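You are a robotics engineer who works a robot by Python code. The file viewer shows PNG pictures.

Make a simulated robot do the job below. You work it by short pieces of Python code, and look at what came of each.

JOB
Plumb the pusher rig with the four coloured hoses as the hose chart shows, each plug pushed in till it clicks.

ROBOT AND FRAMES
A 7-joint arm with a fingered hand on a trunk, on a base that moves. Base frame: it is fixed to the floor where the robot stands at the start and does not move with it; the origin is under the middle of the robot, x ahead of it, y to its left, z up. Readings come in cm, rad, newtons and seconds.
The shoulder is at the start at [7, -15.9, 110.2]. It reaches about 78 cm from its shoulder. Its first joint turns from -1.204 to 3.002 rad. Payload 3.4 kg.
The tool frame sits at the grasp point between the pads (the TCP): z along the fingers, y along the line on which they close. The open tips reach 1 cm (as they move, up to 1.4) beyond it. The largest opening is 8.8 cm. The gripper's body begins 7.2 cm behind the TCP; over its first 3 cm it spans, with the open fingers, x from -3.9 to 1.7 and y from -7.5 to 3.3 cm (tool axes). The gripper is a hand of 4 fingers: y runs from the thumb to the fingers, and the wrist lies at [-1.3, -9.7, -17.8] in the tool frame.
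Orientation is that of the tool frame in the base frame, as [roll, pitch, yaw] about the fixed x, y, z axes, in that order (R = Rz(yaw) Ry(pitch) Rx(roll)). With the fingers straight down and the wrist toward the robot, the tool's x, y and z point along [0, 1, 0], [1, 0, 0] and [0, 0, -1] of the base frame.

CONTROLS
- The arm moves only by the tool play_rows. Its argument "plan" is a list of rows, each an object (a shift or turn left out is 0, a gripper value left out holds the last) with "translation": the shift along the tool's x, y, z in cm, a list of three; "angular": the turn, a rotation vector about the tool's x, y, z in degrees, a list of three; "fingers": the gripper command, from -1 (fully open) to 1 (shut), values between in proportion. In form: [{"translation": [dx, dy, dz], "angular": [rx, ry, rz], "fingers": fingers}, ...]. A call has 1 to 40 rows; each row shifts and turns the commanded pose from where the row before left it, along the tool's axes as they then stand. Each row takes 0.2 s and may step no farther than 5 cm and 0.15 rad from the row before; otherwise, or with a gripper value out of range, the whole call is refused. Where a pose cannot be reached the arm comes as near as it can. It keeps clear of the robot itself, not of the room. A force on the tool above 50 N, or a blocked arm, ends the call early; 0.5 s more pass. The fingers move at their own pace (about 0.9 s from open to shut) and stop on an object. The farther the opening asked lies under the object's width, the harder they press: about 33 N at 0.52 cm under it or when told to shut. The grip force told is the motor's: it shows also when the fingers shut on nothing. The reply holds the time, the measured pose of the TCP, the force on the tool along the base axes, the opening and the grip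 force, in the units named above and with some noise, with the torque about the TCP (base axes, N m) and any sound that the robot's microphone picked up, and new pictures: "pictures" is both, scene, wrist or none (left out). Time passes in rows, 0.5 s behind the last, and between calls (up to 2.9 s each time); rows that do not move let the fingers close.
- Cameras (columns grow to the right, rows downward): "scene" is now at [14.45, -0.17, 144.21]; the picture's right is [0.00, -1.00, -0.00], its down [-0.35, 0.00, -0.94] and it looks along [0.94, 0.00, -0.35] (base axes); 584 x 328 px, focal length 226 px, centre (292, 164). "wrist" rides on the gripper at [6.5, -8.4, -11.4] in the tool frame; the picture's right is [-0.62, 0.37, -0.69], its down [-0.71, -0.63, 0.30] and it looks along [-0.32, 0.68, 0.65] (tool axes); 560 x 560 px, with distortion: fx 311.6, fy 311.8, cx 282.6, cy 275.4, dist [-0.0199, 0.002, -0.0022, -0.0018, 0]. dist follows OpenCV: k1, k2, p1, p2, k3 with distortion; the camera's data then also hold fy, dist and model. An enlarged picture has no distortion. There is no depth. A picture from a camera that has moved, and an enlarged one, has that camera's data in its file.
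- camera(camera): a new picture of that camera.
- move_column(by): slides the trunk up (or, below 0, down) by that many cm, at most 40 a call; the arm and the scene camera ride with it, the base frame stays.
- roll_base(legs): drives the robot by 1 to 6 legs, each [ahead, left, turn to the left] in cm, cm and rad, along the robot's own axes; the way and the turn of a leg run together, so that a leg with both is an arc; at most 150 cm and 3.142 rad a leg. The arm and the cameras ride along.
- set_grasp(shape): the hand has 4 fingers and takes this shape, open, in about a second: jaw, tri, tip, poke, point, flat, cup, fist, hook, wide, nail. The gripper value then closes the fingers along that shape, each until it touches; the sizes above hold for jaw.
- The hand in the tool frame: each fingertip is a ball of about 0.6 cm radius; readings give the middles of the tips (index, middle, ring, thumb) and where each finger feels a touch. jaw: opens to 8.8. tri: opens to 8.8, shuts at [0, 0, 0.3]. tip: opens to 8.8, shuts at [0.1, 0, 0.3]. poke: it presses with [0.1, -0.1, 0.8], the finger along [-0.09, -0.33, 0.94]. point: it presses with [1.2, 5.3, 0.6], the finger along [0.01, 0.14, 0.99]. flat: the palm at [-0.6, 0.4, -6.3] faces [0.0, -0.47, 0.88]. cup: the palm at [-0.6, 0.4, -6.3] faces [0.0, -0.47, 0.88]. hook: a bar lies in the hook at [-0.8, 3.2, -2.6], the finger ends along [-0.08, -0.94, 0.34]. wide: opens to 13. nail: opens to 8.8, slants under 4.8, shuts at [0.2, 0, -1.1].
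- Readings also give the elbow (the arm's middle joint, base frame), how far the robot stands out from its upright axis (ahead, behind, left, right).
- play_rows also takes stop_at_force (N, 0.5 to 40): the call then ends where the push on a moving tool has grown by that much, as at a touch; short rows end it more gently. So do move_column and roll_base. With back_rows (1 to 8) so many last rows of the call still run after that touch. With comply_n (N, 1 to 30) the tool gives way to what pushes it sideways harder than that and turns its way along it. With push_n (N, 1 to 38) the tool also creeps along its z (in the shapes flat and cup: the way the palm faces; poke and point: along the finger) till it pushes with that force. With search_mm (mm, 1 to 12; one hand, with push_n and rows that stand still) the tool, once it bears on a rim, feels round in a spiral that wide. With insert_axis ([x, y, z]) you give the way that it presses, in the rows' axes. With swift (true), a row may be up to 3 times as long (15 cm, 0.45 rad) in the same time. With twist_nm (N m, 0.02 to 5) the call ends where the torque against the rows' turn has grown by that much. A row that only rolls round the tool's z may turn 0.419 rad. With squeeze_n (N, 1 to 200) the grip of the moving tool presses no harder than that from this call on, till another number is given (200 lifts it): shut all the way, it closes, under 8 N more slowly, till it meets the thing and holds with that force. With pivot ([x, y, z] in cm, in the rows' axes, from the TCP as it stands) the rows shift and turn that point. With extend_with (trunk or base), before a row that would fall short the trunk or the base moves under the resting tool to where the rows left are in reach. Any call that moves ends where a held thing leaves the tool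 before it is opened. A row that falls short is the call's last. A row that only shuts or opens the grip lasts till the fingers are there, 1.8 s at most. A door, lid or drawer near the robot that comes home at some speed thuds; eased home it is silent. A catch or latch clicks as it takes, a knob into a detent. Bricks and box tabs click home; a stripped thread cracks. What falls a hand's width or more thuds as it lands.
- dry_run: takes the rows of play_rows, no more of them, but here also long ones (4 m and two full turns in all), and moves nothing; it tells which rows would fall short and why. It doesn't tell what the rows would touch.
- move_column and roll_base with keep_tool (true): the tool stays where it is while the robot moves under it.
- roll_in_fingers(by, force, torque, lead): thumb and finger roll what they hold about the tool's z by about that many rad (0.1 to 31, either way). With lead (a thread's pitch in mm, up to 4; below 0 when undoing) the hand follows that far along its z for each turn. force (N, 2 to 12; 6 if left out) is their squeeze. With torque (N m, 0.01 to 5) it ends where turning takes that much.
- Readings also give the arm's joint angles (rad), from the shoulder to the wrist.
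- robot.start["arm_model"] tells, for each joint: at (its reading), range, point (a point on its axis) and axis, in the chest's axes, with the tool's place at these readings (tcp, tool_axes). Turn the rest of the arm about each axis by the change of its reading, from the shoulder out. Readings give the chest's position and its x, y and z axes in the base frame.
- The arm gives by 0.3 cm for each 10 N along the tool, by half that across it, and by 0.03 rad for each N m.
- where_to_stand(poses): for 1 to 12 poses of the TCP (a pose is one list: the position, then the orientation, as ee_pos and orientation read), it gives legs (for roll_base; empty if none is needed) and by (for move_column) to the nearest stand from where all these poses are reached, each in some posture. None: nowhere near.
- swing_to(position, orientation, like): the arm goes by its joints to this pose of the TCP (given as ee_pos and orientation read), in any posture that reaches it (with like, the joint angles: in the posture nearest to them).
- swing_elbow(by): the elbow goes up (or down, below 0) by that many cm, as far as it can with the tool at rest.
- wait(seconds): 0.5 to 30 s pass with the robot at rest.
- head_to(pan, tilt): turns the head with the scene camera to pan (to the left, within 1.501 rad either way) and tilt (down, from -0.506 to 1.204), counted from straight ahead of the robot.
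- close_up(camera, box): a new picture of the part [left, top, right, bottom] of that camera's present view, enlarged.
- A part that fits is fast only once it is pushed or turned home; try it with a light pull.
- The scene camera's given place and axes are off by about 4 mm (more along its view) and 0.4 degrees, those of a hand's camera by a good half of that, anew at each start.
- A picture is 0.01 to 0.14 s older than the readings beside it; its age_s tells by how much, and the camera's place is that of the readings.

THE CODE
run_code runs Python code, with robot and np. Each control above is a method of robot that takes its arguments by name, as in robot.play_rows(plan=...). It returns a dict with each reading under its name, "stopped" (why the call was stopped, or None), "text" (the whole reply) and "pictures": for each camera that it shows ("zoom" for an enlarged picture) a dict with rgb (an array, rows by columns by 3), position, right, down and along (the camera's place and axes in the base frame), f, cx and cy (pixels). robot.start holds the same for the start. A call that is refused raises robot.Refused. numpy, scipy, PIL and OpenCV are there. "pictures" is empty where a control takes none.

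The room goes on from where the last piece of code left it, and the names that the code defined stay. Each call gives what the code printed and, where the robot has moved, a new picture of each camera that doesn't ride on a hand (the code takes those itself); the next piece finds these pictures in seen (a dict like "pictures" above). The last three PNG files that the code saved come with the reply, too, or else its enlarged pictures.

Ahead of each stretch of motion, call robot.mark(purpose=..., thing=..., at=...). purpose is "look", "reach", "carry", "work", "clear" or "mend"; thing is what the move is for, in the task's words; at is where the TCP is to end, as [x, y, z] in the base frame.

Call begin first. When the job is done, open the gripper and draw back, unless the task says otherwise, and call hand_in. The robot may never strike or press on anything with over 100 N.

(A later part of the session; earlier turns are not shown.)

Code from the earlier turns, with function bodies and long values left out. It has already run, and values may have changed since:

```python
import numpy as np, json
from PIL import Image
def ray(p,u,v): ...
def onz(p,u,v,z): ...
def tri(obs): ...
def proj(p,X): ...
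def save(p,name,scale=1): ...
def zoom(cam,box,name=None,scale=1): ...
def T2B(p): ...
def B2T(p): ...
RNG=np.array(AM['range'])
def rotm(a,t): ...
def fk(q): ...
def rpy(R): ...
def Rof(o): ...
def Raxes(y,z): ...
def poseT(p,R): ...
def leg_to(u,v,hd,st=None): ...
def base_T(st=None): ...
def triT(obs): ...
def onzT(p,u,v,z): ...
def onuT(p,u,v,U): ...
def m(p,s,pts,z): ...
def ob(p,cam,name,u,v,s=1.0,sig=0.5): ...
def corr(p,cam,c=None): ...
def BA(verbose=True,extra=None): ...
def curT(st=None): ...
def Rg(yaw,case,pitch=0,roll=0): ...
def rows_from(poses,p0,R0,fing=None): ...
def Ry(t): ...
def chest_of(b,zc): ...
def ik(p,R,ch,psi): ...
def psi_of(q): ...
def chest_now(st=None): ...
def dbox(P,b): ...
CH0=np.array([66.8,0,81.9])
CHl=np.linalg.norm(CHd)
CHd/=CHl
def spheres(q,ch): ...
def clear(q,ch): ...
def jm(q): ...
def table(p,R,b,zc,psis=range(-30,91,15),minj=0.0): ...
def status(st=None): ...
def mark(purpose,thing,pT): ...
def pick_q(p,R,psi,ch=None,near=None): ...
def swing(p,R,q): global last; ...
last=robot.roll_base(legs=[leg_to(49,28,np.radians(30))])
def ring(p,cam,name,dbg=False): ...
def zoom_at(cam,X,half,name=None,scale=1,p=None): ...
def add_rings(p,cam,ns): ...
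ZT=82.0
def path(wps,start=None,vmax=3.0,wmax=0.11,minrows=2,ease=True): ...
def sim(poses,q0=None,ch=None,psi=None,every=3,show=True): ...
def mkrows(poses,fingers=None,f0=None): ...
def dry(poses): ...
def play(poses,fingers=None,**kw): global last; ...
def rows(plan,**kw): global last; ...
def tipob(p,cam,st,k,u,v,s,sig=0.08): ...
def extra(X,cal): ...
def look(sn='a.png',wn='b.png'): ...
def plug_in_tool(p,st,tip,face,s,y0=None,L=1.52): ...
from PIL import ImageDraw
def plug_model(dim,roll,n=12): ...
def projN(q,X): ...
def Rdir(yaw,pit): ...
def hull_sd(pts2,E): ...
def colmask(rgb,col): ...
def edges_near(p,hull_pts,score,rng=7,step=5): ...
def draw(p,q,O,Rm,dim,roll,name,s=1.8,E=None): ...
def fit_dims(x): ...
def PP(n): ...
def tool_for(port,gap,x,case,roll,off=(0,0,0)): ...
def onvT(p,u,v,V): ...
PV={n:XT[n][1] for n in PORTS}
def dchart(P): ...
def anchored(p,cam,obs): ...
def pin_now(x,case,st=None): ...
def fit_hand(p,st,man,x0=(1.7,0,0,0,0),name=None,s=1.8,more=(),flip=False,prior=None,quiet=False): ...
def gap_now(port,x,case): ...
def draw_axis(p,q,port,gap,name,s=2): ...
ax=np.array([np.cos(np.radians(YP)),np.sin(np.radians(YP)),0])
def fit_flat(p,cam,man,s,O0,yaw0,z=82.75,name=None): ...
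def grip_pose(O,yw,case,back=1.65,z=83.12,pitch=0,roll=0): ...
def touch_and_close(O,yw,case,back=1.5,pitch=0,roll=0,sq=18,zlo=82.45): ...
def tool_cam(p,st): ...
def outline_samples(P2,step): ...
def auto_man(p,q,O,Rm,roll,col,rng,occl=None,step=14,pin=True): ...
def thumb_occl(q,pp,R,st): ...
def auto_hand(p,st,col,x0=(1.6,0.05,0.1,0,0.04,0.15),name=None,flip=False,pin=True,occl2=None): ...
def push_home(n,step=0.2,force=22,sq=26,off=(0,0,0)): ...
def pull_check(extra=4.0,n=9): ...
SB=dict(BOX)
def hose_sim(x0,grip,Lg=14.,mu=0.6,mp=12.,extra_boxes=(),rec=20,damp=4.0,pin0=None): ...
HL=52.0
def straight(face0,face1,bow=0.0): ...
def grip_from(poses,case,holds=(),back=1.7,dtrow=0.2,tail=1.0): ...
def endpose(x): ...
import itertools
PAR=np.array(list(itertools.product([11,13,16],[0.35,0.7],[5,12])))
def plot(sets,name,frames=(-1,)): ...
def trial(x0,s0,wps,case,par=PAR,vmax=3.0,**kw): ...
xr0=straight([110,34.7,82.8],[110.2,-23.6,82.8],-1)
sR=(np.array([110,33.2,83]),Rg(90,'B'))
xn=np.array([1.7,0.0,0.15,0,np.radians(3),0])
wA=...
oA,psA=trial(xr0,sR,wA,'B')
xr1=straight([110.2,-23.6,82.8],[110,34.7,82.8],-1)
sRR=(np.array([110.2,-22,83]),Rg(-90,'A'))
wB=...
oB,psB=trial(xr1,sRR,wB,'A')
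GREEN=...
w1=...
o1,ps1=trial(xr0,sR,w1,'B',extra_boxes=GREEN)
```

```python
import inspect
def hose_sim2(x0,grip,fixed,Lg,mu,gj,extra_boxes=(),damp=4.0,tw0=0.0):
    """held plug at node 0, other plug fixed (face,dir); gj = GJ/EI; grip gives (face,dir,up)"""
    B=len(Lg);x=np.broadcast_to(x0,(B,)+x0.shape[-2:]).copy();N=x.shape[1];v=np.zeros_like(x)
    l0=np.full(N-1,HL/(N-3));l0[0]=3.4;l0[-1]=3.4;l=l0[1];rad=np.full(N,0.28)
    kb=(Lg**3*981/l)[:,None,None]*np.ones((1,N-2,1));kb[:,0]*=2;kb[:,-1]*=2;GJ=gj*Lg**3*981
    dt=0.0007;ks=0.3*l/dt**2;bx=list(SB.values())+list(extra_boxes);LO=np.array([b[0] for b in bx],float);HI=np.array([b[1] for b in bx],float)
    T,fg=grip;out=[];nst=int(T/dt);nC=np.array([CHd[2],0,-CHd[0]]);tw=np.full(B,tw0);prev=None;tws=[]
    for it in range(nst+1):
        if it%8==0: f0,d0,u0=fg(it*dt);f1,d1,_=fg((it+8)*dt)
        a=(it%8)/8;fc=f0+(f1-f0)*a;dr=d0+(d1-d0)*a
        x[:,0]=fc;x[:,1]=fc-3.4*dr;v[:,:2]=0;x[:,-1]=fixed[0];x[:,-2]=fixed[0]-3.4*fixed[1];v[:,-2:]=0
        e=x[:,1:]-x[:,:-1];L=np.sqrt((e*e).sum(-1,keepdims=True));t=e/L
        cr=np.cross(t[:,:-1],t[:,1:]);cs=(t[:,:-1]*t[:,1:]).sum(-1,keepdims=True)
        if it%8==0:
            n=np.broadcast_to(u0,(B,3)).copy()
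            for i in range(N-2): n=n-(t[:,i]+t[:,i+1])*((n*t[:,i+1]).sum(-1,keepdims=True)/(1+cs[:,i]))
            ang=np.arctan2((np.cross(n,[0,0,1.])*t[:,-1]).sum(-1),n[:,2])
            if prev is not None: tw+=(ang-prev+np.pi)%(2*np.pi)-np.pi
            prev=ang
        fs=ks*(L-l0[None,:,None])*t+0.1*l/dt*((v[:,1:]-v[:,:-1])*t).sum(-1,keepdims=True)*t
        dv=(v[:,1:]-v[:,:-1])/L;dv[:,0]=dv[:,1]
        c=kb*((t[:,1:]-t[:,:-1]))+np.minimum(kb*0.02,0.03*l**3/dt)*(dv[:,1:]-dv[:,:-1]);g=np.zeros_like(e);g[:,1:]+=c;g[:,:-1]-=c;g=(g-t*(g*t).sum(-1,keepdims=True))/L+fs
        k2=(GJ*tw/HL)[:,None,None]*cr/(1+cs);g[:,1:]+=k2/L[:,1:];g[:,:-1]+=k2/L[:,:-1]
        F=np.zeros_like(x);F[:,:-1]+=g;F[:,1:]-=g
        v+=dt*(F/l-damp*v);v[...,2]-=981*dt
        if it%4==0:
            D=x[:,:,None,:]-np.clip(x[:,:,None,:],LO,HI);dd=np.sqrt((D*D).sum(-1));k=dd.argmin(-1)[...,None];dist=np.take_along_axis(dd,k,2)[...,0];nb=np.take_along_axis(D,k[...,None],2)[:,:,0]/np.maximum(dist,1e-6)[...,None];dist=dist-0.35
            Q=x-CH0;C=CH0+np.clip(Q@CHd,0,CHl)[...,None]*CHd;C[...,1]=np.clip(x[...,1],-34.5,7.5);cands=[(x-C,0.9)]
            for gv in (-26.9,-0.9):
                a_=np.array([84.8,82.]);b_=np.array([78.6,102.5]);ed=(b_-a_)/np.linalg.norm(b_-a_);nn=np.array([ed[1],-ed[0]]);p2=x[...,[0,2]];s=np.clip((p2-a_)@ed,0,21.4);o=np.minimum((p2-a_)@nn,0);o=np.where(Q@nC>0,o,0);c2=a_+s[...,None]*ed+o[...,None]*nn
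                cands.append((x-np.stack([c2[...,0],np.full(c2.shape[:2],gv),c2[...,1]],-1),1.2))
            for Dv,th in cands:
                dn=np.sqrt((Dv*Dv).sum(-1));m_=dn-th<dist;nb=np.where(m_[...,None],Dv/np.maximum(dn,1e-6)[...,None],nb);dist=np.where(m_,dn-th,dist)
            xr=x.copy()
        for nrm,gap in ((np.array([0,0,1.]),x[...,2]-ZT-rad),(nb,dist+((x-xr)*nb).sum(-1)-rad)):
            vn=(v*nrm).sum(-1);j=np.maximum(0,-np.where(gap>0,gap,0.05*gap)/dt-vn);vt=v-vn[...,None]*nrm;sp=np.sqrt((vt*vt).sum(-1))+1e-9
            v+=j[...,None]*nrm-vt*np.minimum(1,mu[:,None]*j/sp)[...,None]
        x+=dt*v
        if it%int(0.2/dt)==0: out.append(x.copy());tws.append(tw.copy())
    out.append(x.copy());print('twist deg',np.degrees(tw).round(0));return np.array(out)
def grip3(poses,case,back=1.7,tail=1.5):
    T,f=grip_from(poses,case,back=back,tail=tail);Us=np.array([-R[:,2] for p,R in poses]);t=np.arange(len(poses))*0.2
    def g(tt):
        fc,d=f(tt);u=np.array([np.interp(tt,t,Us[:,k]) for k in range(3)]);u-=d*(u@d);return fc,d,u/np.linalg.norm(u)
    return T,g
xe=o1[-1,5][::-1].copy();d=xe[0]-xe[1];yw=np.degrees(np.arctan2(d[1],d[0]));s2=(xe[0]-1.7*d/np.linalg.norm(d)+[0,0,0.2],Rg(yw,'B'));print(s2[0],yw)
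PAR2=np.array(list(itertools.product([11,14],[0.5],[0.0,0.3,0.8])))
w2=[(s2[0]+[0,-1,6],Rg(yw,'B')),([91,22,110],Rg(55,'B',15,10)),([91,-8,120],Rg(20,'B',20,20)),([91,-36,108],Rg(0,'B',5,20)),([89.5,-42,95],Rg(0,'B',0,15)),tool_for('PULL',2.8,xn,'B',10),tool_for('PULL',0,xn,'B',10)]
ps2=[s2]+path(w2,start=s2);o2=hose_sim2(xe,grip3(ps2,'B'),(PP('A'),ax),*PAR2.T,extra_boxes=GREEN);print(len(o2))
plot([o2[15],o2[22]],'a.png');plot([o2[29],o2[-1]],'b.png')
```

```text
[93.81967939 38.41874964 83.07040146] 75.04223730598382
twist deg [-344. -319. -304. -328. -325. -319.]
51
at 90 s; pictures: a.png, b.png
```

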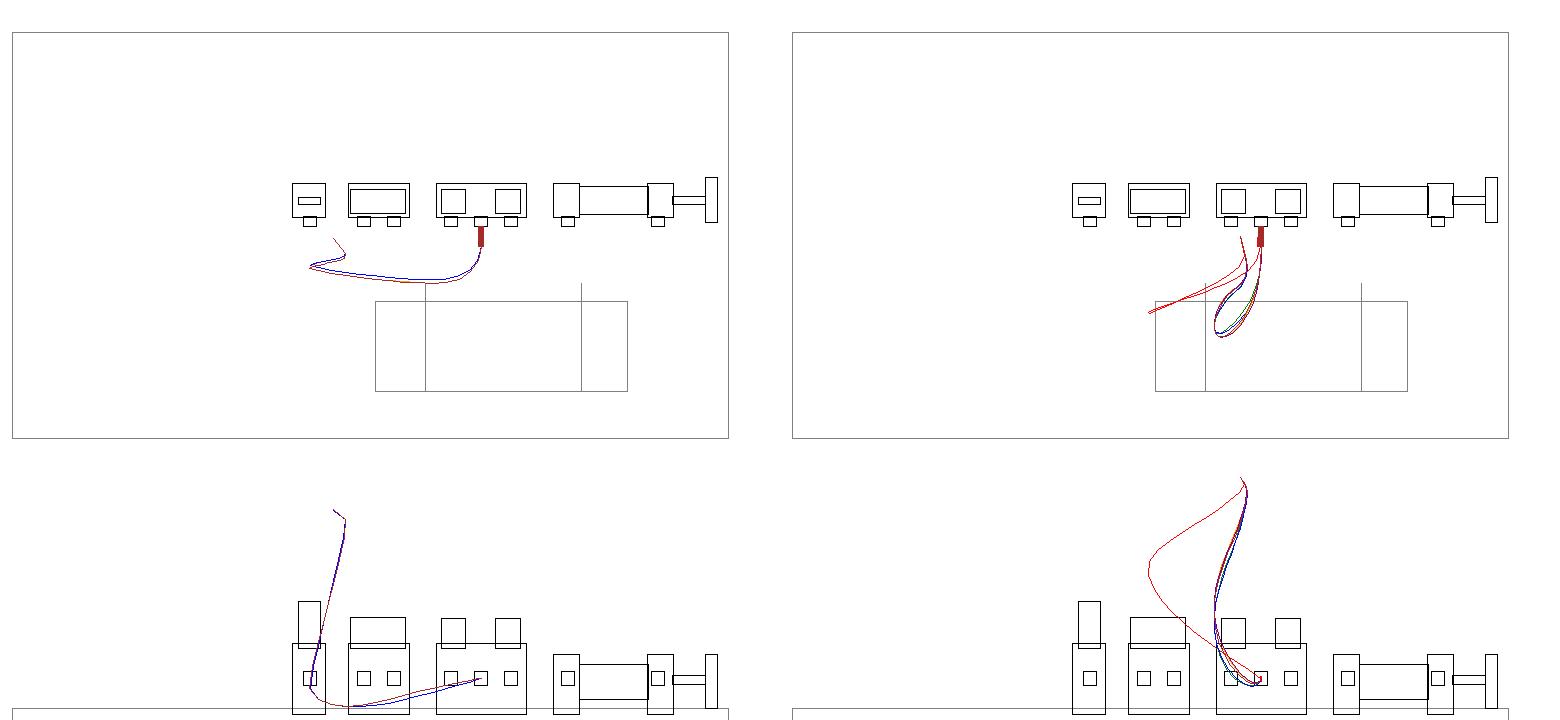

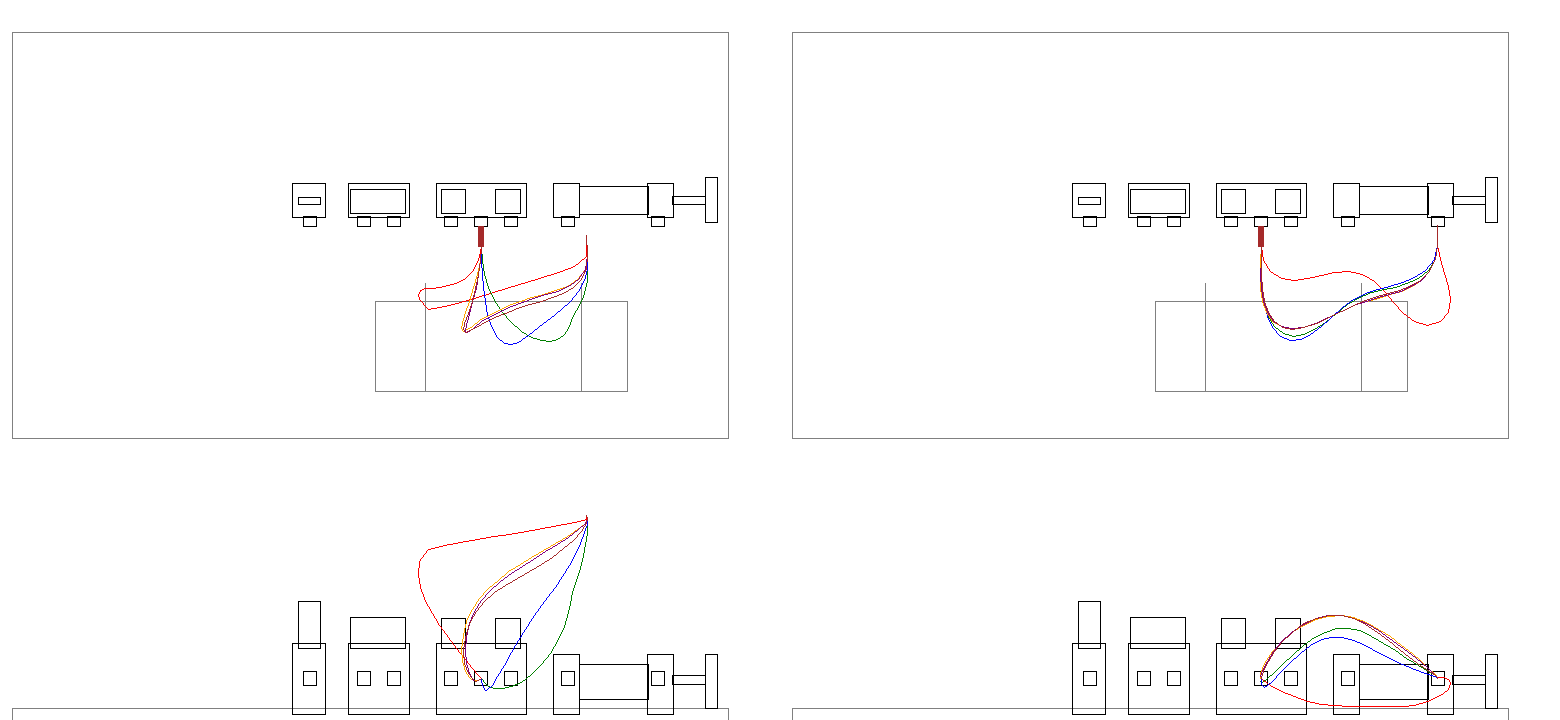

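```python
w1=[(sR[0]+[0,0,6],Rg(90,'B')),([107,47,106],Rg(88,'B',20)),([101,56,122],Rg(80,'B',35)),([88,53,126],Rg(62,'B',35)),([87,38,113],Rg(32,'B',18,5)),([89,18,100],Rg(8,'B',4,12)),([90,-2,93.5],Rg(0,'B',0,20)),tool_for('A',2.8,xn,'B',22),tool_for('A',0,xn,'B',22)]
ps1=path(w1,start=sR,vmax=3.4);print(len(ps1))
for b in [base_T(),(52,24,np.radians(30))]:
    print(b);ch=chest_of(b,121)
    q0=pick_q(sR[0],sR[1],25,ch);qs=sim(ps1,q0=q0,ch=ch,every=3)
o1=hose_sim(xr0,grip_from([sR]+ps1,'B',tail=1.5),*PAR.T,extra_boxes=GREEN);print(endpose(o1[-1]).tolist())
plot([o1[15],o1[18]],'a.png');plot([o1[22],o1[-1]],'b.png')
```

```text
43
[48.59902562 27.86071085  0.5233889 ]
   2 [110.   33.5  90.9] [ 2.13  0.48  0.2   1.7   1.    0.52 -1.02] psi 26 step 0.1 jm 0.81 chart (16.4, 'upper') rig (9.1, 'hand5')
   5 [108.8  39.6  98.6] [ 2.31  0.44  0.26  1.76  1.21  0.5  -1.06] psi 28 step 0.08 jm 0.66 chart (18.1, 'upper') rig (15.6, 'hand3')
   8 [107.   47.1 106.2] [ 2.41  0.38  0.4   1.75  1.42  0.53 -1.1 ] psi 31 step 0.06 jm 0.56 chart (19.0, 'upper') rig (23.9, 'hand1')
   11 [104.5  53.1 115.5] [ 2.51  0.32  0.56  1.68  1.63  0.66 -1.1 ] psi 33 step 0.07 jm 0.45 chart (19.7, 'upper') rig (32.8, 'hand1')
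   14 [100.4  56.  122.4] [ 2.65  0.25  0.65  1.7   1.73  0.75 -0.96] psi 29 step 0.08 jm 0.31 chart (19.7, 'upper') rig (35.4, 'upper')
   17 [ 89.4  53.9 125.8] [ 2.93  0.13  0.79  1.91  1.93  1.02 -0.66] psi 16 step 0.1 jm 0.03 chart (19.7, 'upper') rig (35.4, 'upper')
   20 [ 87.4  48.9 123.1] [ 2.97  0.14  0.8   1.99  2.07  1.21 -0.53] psi 14 step 0.05 jm 0.0 chart (19.7, 'upper') rig (35.4, 'upper')
   23 [ 87.   40.2 114.8] [ 2.94  0.2   0.68  2.23  2.12  1.21 -0.32] psi 17 step 0.07 jm 0.03 chart (19.7, 'upper') rig (24.5, 'hand9')
   26 [ 87.4  32.  108.5] [ 2.91  0.31  0.45  2.42  2.05  1.11 -0.21] psi 22 step 0.09 jm 0.05 chart (19.7, 'upper') rig (15.5, 'hand9')
   29 [ 88.4  23.6 102.9] [ 2.89  0.44  0.09  2.5   1.86  0.98 -0.19] psi 25 step 0.13 jm 0.01 chart (12.0, 'hand2') rig (9.1, 'hand9')
   32 [89.2 14.7 98.7] [ 2.94  0.56 -0.35  2.48  1.68  0.85 -0.31] psi 25 step 0.16 jm 0.02 chart (5.1, 'hand2') rig (6.9, 'hand9')
   35 [89.8  4.8 96. ] [ 2.96  0.58 -0.79  2.35  1.64  0.55 -0.6 ] psi 15 step 0.13 jm 0.0 chart (3.1, 'hand3') rig (5.6, 'hand9')
   38 [90.  -4.6 91.8] [ 2.96  0.78 -1.06  2.07  1.8   0.42 -1.  ] psi 11 step 0.13 jm 0.0 chart (3.4, 'hand5') rig (4.5, 'hand9')
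   41 [ 90.8 -10.3  87.2] [ 2.96  1.01 -1.13  1.78  1.96  0.43 -1.33] psi 12 step 0.05 jm 0.01 chart (3.1, 'fore') rig (2.7, 'cam')
   42 [ 92.6 -10.3  87.2] [ 2.96  1.04 -1.08  1.72  1.98  0.49 -1.35] psi 15 step 0.06 jm 0.01 chart (4.3, 'fore') rig (1.5, 'hand4')
  worst {'chart': (2.4, 'fore', 40), 'rig': (1.5, 'hand4', 42), 'wall': (14.5, 'hand9', 0), 'head': (2.9, 'fore', 18), 'chest': (9.3, 'upper', 17)} max step 0.16 min jm 0.0
(52, 24, np.float64(0.5235987755982988))
   2 [110.   33.5  90.9] [ 2.13  0.39  0.26  1.77  1.01  0.61 -0.91] psi 26 step 0.09 jm 0.74 chart (14.2, 'upper') rig (9.1, 'hand5')
   5 [108.8  39.6  98.6] [ 2.3   0.36  0.34  1.82  1.2   0.58 -0.94] psi 28 step 0.08 jm 0.67 chart (15.1, 'upper') rig (15.6, 'hand3')
   8 [107.   47.1 106.2] [ 2.39  0.3   0.5   1.77  1.41  0.61 -0.98] psi 31 step 0.06 jm 0.58 chart (15.8, 'upper') rig (23.9, 'hand1')
   11 [104.5  53.1 115.5] [ 2.48  0.24  0.67  1.67  1.61  0.74 -1.  ] psi 33 step 0.07 jm 0.49 chart (15.8, 'upper') rig (32.2, 'upper')
   14 [100.4  56.  122.4] [ 2.61  0.17  0.76  1.66  1.71  0.84 -0.87] psi 29 step 0.07 jm 0.36 chart (15.8, 'upper') rig (32.6, 'upper')
   17 [ 89.4  53.9 125.8] [ 2.85  0.05  0.93  1.81  1.93  1.13 -0.59] psi 17 step 0.1 jm 0.11 chart (15.8, 'upper') rig (32.6, 'upper')
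   20 [ 87.4  48.9 123.1] [ 2.89  0.05  0.93  1.89  2.1   1.3  -0.46] psi 14 step 0.06 jm 0.07 chart (15.8, 'upper') rig (32.6, 'upper')
   23 [ 87.   40.2 114.8] [ 2.89  0.09  0.82  2.15  2.2   1.26 -0.25] psi 15 step 0.08 jm 0.08 chart (15.8, 'upper') rig (24.5, 'hand9')
   26 [ 87.4  32.  108.5] [ 2.86  0.2   0.63  2.38  2.17  1.14 -0.12] psi 19 step 0.07 jm 0.1 chart (15.8, 'upper') rig (15.5, 'hand9')
  row 29 no solution [ 88.4  23.6 102.9]
[[94.0, 39.0, 83.0, 74.0, 4.0], [103.0, 34.0, 83.0, 34.0, 2.0], [102.0, 33.0, 83.0, 35.0, 4.0], [103.0, 29.0, 83.0, -0.0, 2.0], [92.0, 41.0, 83.0, 75.0, 4.0], [100.0, 37.0, 83.0, 64.0, 2.0], [99.0, 37.0, 83.0, 62.0, 3.0], [101.0, 28.0, 83.0, -6.0, 2.0], [90.0, 39.0, 83.0, 76.0, 4.0], [95.0, 38.0, 83.0, 66.0, 3.0], [92.0, 38.0, 83.0, 72.0, 4.0], [100.0, 37.0, 83.0, 68.0, 3.0]]
at 90 s; pictures: a.png, b.png
```

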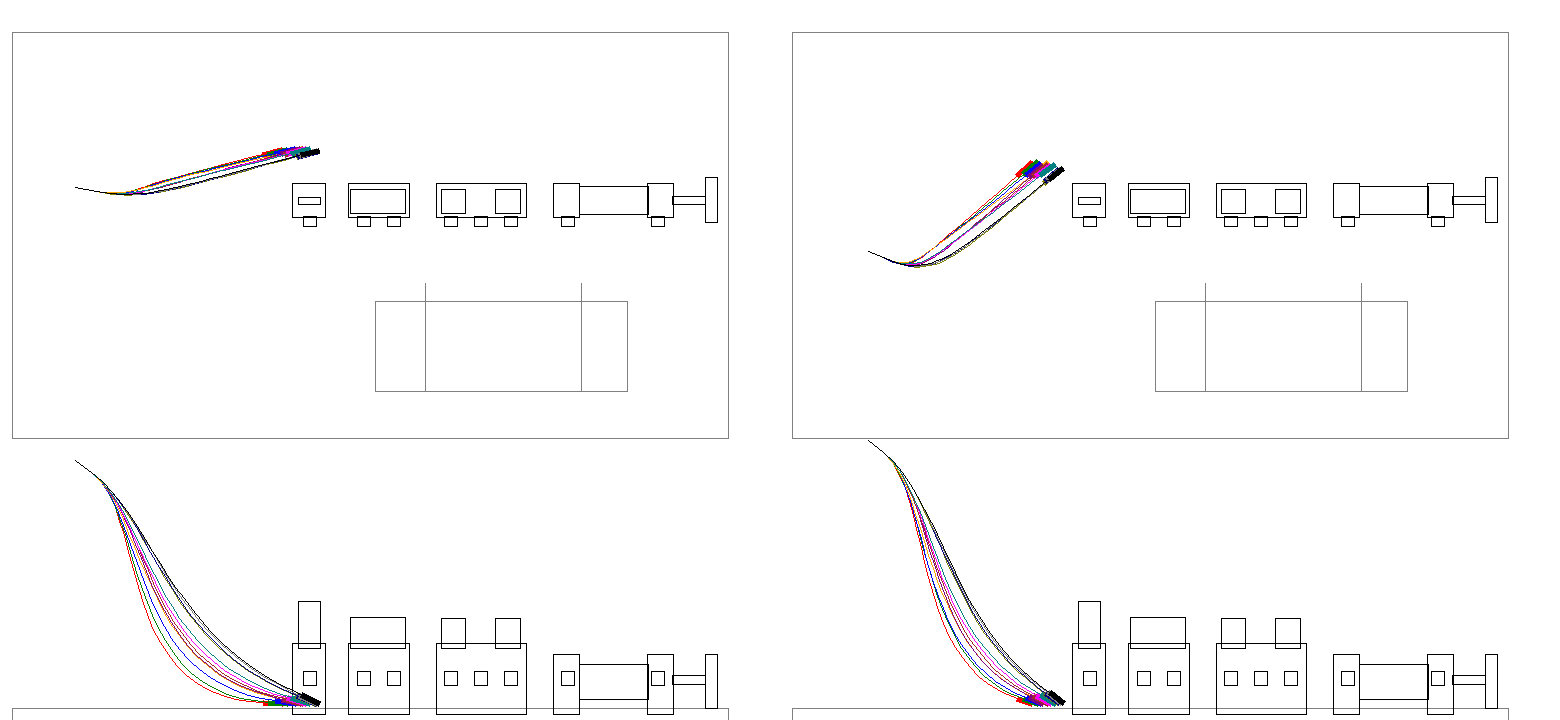

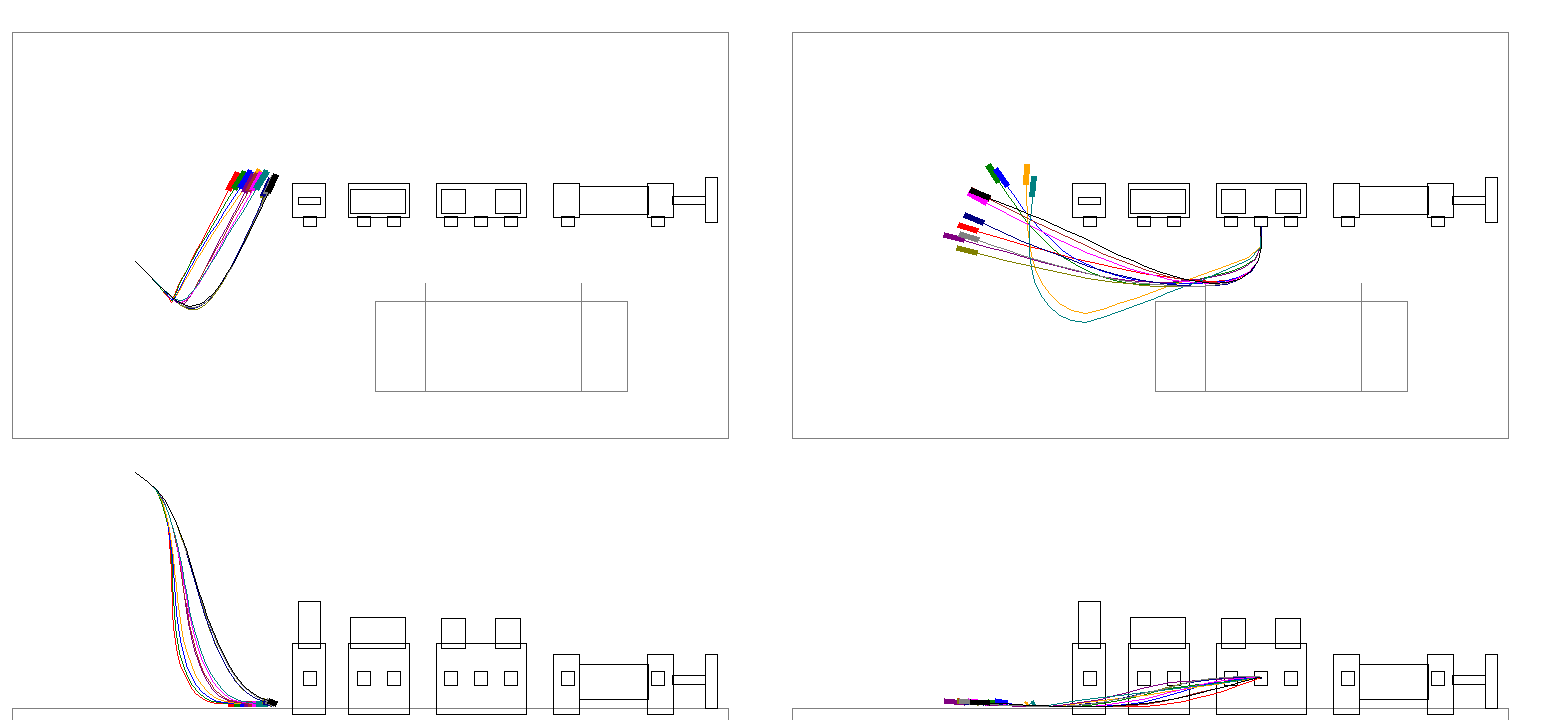

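```python
def sim2(poses,q0,ch,show=0,lam=0.004):
    q=q0;out=[];worst={}
    def bar(x): m_=np.minimum(x-RNG[:,0],RNG[:,1]-x);return np.sum(np.maximum(0,0.5-m_)**2)*20
    for i,(p,R) in enumerate(poses):
        ps=psi_of(q);c=[]
        for d in np.radians([-9,-6,-3.5,-1.5,0,1.5,3.5,6,9]): c+=ik(p,R,ch,ps+d)
        if not c: return None,{'fail':i}
        qn=min(c,key=lambda x:np.sum((x-q)**2)+lam*bar(x));st=np.abs(qn-q).max();q=qn;out.append(q);cl=clear(q,ch);cl['jm']=(round(jm(q),2),int(np.minimum(q-RNG[:,0],RNG[:,1]-q).argmin())+1);cl['-step']=(-round(float(st),2),'')
        for k,v in cl.items():
            if k not in worst or v[0]<worst[k][0]: worst[k]=(*v,i)
        if show and (i%show==show-1 or i==len(poses)-1): print('  ',i,p.round(1),q.round(2),'psi',round(np.degrees(psi_of(q))),'jm',cl['jm'],'chart',cl['chart'],'rig',cl['rig'])
    return out,worst
w1=[(sR[0]+[0,0,6],Rg(90,'B')),([107,47,106],Rg(88,'B',20)),([101,55,123],Rg(80,'B',30)),([89,52,126],Rg(60,'B',28)),([87,38,110],Rg(30,'B',12,3)),([89,19,96],Rg(6,'B',0,10)),([90,-1,92],Rg(0,'B',-2,18)),tool_for('A',2.8,xn,'B',20),tool_for('A',0,xn,'B',20)]
ps1=path(w1,start=sR,vmax=4.4,wmax=0.14);print(len(ps1))
for b in [base_T(),(50,27,0.35),(50,22,0.35),(50,22,0.17),(53,22,0.17),(50,17,0.35),(48,17,0.52),(48,22,0.52),(52,27,0.17)]:
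    ch=chest_of(b,121)
    try: q0=pick_q(sR[0],sR[1],30,ch)
    except: print(b,'no start');continue
    qs,w=sim2(ps1,q0,ch);print(np.round(b,2),w, None if qs is None else (round(np.degrees(psi_of(qs[-1]))),qs[-1].round(2)))
```

```text
39
[48.6  27.86  0.52] {'chart': (2.4, 'fore', 36), 'rig': (1.4, 'hand4', 38), 'wall': (14.5, 'hand9', 0), 'head': (5.4, 'upper', 16), 'chest': (9.6, 'upper', 16), 'jm': (0.01, 1, 35), '-step': (-0.2, '', 30)} (15, array([ 2.96,  1.04, -1.07,  1.74,  1.87,  0.51, -1.24]))
[50.   27.    0.35] {'chart': (2.3, 'fore', 36), 'rig': (1.4, 'hand4', 38), 'wall': (14.5, 'hand9', 0), 'head': (3.1, 'upper', 16), 'chest': (8.2, 'upper', 16), 'jm': (0.15, 4, 30), '-step': (-0.17, '', 31)} (22, array([ 2.73,  1.01, -0.69,  1.81,  1.72,  0.6 , -1.07]))
[50.   22.    0.35] {'chart': (2.5, 'fore', 36), 'rig': (1.4, 'hand4', 38), 'wall': (14.5, 'hand9', 0), 'head': (3.1, 'upper', 16), 'chest': (6.8, 'upper', 16), 'jm': (0.18, 4, 31), '-step': (-0.17, '', 32)} (23, array([ 2.66,  0.95, -0.56,  1.93,  1.63,  0.62, -0.86]))
[50.   22.    0.17] {'chart': (2.2, 'fore', 36), 'rig': (1.4, 'hand4', 38), 'wall': (14.5, 'hand9', 0), 'head': (1.4, 'upper', 16), 'chest': (5.3, 'upper', 13), 'jm': (0.14, 2, 16), '-step': (-0.17, '', 14)} (29, array([ 2.4 ,  0.88, -0.17,  1.87,  1.64,  0.73, -0.85]))
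[53.   22.    0.17] {'chart': (2.4, 'fore', 36), 'rig': (1.4, 'hand4', 38), 'wall': (14.5, 'hand9', 0), 'head': (1.3, 'upper', 16), 'chest': (5.4, 'upper', 16), 'jm': (0.15, 2, 16), '-step': (-0.15, '', 14)} (25, array([ 2.47,  0.85, -0.28,  1.99,  1.56,  0.66, -0.76]))
[50.   17.    0.35] {'chart': (2.5, 'fore', 36), 'rig': (1.4, 'hand4', 38), 'wall': (14.5, 'hand9', 0), 'head': (3.1, 'upper', 16), 'chest': (5.2, 'upper', 16), 'jm': (0.13, 2, 16), '-step': (-0.17, '', 14)} (26, array([ 2.57,  0.91, -0.41,  2.02,  1.56,  0.68, -0.67]))
[48.   17.    0.52] {'chart': (2.6, 'fore', 36), 'rig': (1.4, 'hand4', 38), 'wall': (14.5, 'hand9', 0), 'head': (5.4, 'upper', 16), 'chest': (6.9, 'upper', 16), 'jm': (0.11, 1, 34), '-step': (-0.2, '', 32)} (21, array([ 2.78,  0.96, -0.73,  1.98,  1.62,  0.61, -0.75]))
[48.   22.    0.52] {'chart': (2.5, 'fore', 36), 'rig': (1.4, 'hand4', 38), 'wall': (14.5, 'hand9', 0), 'head': (5.0, 'upper', 16), 'chest': (8.2, 'upper', 16), 'jm': (0.11, 1, 34), '-step': (-0.19, '', 31)} (18, array([ 2.85,  0.99, -0.88,  1.88,  1.73,  0.55, -0.97]))
[52.   27.    0.17] {'chart': (2.2, 'fore', 36), 'rig': (1.4, 'hand4', 38), 'wall': (14.5, 'hand9', 0), 'head': (1.5, 'fore', 16), 'chest': (7.0, 'upper', 16), 'jm': (0.18, 4, 30), '-step': (-0.15, '', 14)} (26, array([ 2.51,  0.93, -0.35,  1.85,  1.65,  0.66, -0.99]))
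at 90 s; pictures: none, as the robot has not moved
```

```python
O=np.array([110.0,34.6,82.75]);yw=90
pg,Rgp=grip_pose(O,yw,'B',back=1.5,z=82.95)
mark('reach','red hose, left plug',pg)
ps=path([([91.5,28,94],Rg(12,'B')),([102,34.5,92.5],Rg(58,'B')),(pg+[-0.3,0,4.2],Rgp),(pg+[0,0,1.9],Rgp)],vmax=3.8,wmax=0.125);print(len(ps));qs,w=sim2(ps,np.array(last['joint angles']),chest_now(),4);print(w);d=dry(ps)
assert 'every row' in d['text']
play(ps)
Z28=zoom('wrist',[150,240,350,440],'a.png',1.8);st28=last
```

```text
16
   3 [92.4 29.7 94. ] [ 2.28  0.31  0.35  2.1   1.81  1.15 -0.15] psi 28 jm (0.41, 4) chart (18.6, 'upper') rig (5.8, 'hand9')
   7 [98.9 34.  93.1] [ 2.21  0.3   0.36  1.96  1.54  1.06 -0.49] psi 27 jm (0.56, 4) chart (18.4, 'upper') rig (9.4, 'hand2')
   11 [106.1  33.9  90.9] [ 2.15  0.4   0.25  1.83  1.17  0.78 -0.8 ] psi 25 jm (0.69, 4) chart (17.3, 'upper') rig (10.3, 'hand1')
   15 [110.   33.1  84.9] [ 1.95  0.46  0.22  1.62  0.83  0.54 -0.86] psi 23 jm (0.86, 2) chart (15.1, 'upper') rig (6.9, 'fore')
{'chart': (14.3, 'hand2', 0), 'rig': (4.3, 'hand9', 1), 'wall': (14.5, 'hand9', 15), 'head': (13.1, 'upper', 2), 'chest': (10.3, 'upper', 5), 'jm': (0.29, 4, 0), '-step': (-0.12, '', 13)}
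dry: every row is in reach
t 93.9 stopped None TCP [110.11  33.07  84.93] x [0.001 1.    0.001] z [-0.003  0.001 -1.   ]
 F(T) [-0.1 -1.  -0.1] M [ 0.03 -0.    0.02] open 3.44 grip 0.1 tips [[0.69, 2.32, 0.28], [-0.82, 2.48, 0.34], [-2.11, -0.55, -4.62], [0.0, -2.37, 0.34]]
 q [ 1.96   0.445  0.197  1.62   0.85   0.527 -0.848] psi 21.9 base [48.6  27.86  0.52] chest z 121.03 {'chart': (15.4, 'upper'), 'rig': (7.1, 'fore'), 'wall': (14.4, 'hand9'), 'head': (14.0, 'upper'), 'chest': (11.5, 'upper')}
  * joints allow a turn about the tool's z of : [1.745, -2.269]
at 94 s; pictures: scene, a.png
```

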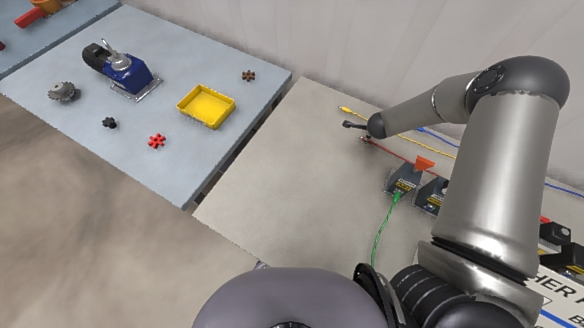

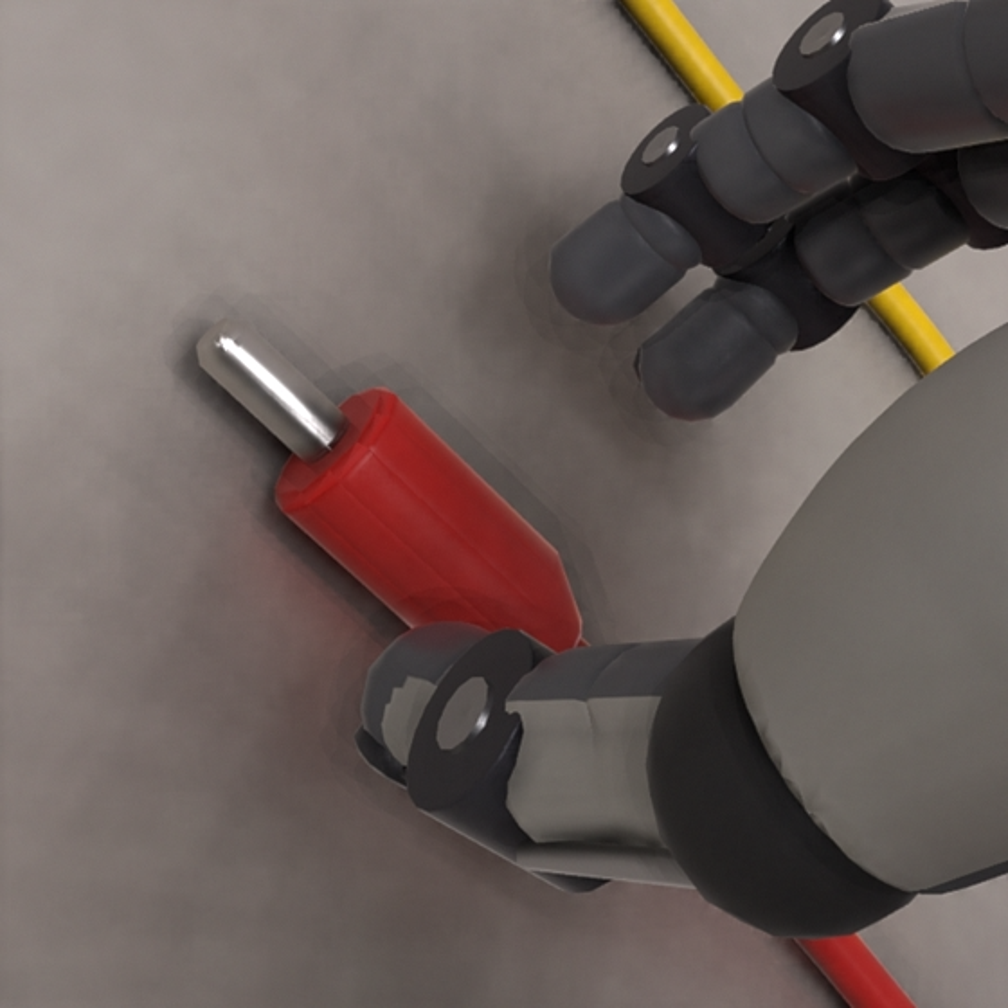

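```python
O,yw=fit_flat(Z28,'w',([(275,487),(280,509),(345,568),(411,628),(378,387),(394,392),(476,473),(558,553),(582,620),(340,405),(291,457)],[(196,347),(202,367),(248,412),(292,454),(246,324),(293,366),(338,406),(226,320)]),1.8,O,yw)
okk=touch_and_close(O,yw,'B',sq=14)
Z29=zoom('wrist',[170,250,310,390]);st29=last
x29=auto_hand(Z29,st29,'red',name='a.png')
if okk and x29[2]<0.36 and 1.3<x29[0]<1.8:
    mark('carry','red hose, plug for VALVE A',tool_for('A',0,xn,'B',20)[0])
    p0,R0=curT()
    ps=path([(p0+[0,0,6],R0),([107,47,106],Rg(88,'B',20)),([101,56,123],Rg(80,'B',32)),([88,53,127],Rg(62,'B',32))],vmax=3.5,wmax=0.12);d=dry(ps)
    if 'every row' in d['text']:
        play(ps);st30=last
        Z30=zoom('wrist',[170,250,310,390]);S30=robot.camera(camera='scene')['pictures']['scene'];save(S30,'b.png',2.5)
        x30=auto_hand(Z30,st30,'red',name='c.png')
```

```text
cost 2.9 face [109.71  34.5 ] yaw 90.6
t 96.1 stopped stopped in row 8: the force on the tool changed by as much as was asked; the commanded pose now lies on the row's line, as far along as the tool got TCP [109.76  33.03  83.05] x [-0.006  1.     0.   ] z [ 0.007  0.    -1.   ]
 F(T) [-0.1  0.   1.1] M [-0.01 -0.02 -0.03] open 3.5 grip 0.1 tips [[0.69, 2.32, 0.28], [-0.82, 2.48, 0.34], [-2.11, -0.55, -4.62], [0.0, -2.37, 0.34]]
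 q [ 1.895  0.456  0.225  1.599  0.768  0.553 -0.792] psi 23.0 base [48.6  27.86  0.52] chest z 121.03 {'chart': (14.6, 'upper'), 'rig': (6.2, 'fore'), 'wall': (14.8, 'hand9'), 'head': (14.0, 'upper'), 'chest': (11.6, 'upper')}
  * joints allow a turn about the tool's z of : [1.745, -2.094]
  * stopped in row 8 : the force on the tool changed by as much as was asked; the commanded pose now lies on the row's line, as far along as the tool got
t 97.9 stopped None TCP [109.68  33.03  82.94] x [-0.006  1.     0.   ] z [ 0.009  0.    -1.   ]
 F(T) [ 0.7 -0.5  0.4] M [ 0.01 -0.    0.  ] open 0.91 grip 14.2 tips [[0.65, 1.04, 0.37], [-0.77, 1.11, 0.26], [-2.08, -0.58, -5.07], [0.0, -1.21, 0.27]]
 q [ 1.895  0.457  0.225  1.6    0.763  0.555 -0.789] psi 23.0 base [48.6  27.86  0.52] chest z 121.03 {'chart': (14.6, 'upper'), 'rig': (6.2, 'fore'), 'wall': (14.8, 'hand9'), 'head': (14.0, 'upper'), 'chest': (11.6, 'upper')}
  * mean force : [0.02, -0.08, 0.67]
  * touch : [[0.74, 0.72, 0.31], [-0.69, 0.74, 0.39], None, [0.01, -0.87, 0.12]]
  * joints allow a turn about the tool's z of : [1.745, -2.094]
auto 27 27 cost 26.2 face [ 1.43 -0.42 -0.16] yaw,pitch,roll [-10.   10.2  37. ] tip [ 2.98 -0.69 -0.44]
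dry: every row is in reach
t 102.6 stopped None TCP [ 88.08  52.92 127.19] x [0.395 0.752 0.529] z [ 0.246  0.468 -0.849]
 F(T) [-0.2  0.2 -0.3] M [0.   0.   0.01] open 0.87 grip 13.9 tips [[0.65, 1.04, 0.37], [-0.74, 0.92, 0.4], [-2.13, -0.28, -5.46], [0.0, -1.21, 0.27]]
 q [ 2.861  0.23   0.956  1.89   1.902  1.283 -0.648] psi 24.7 base [48.6  27.86  0.52] chest z 120.85 {'chart': (19.4, 'upper'), 'rig': (34.8, 'upper'), 'wall': (37.8, 'hand9'), 'head': (5.3, 'fore'), 'chest': (9.9, 'upper')}
  * touch : [[0.73, 0.62, 0.29], [-0.74, 0.69, 0.29], None, [0.02, -0.73, 0.31]]
  * joints allow a turn about the tool's z of : [4.189, -1.745]
auto 27 34 cost 4.4 face [ 1.48 -0.02  0.16] yaw,pitch,roll [-0.1  5.2 10.4] tip [ 3.07 -0.02  0.01]
at 103 s; pictures: scene, a.png, b.png, c.png
```

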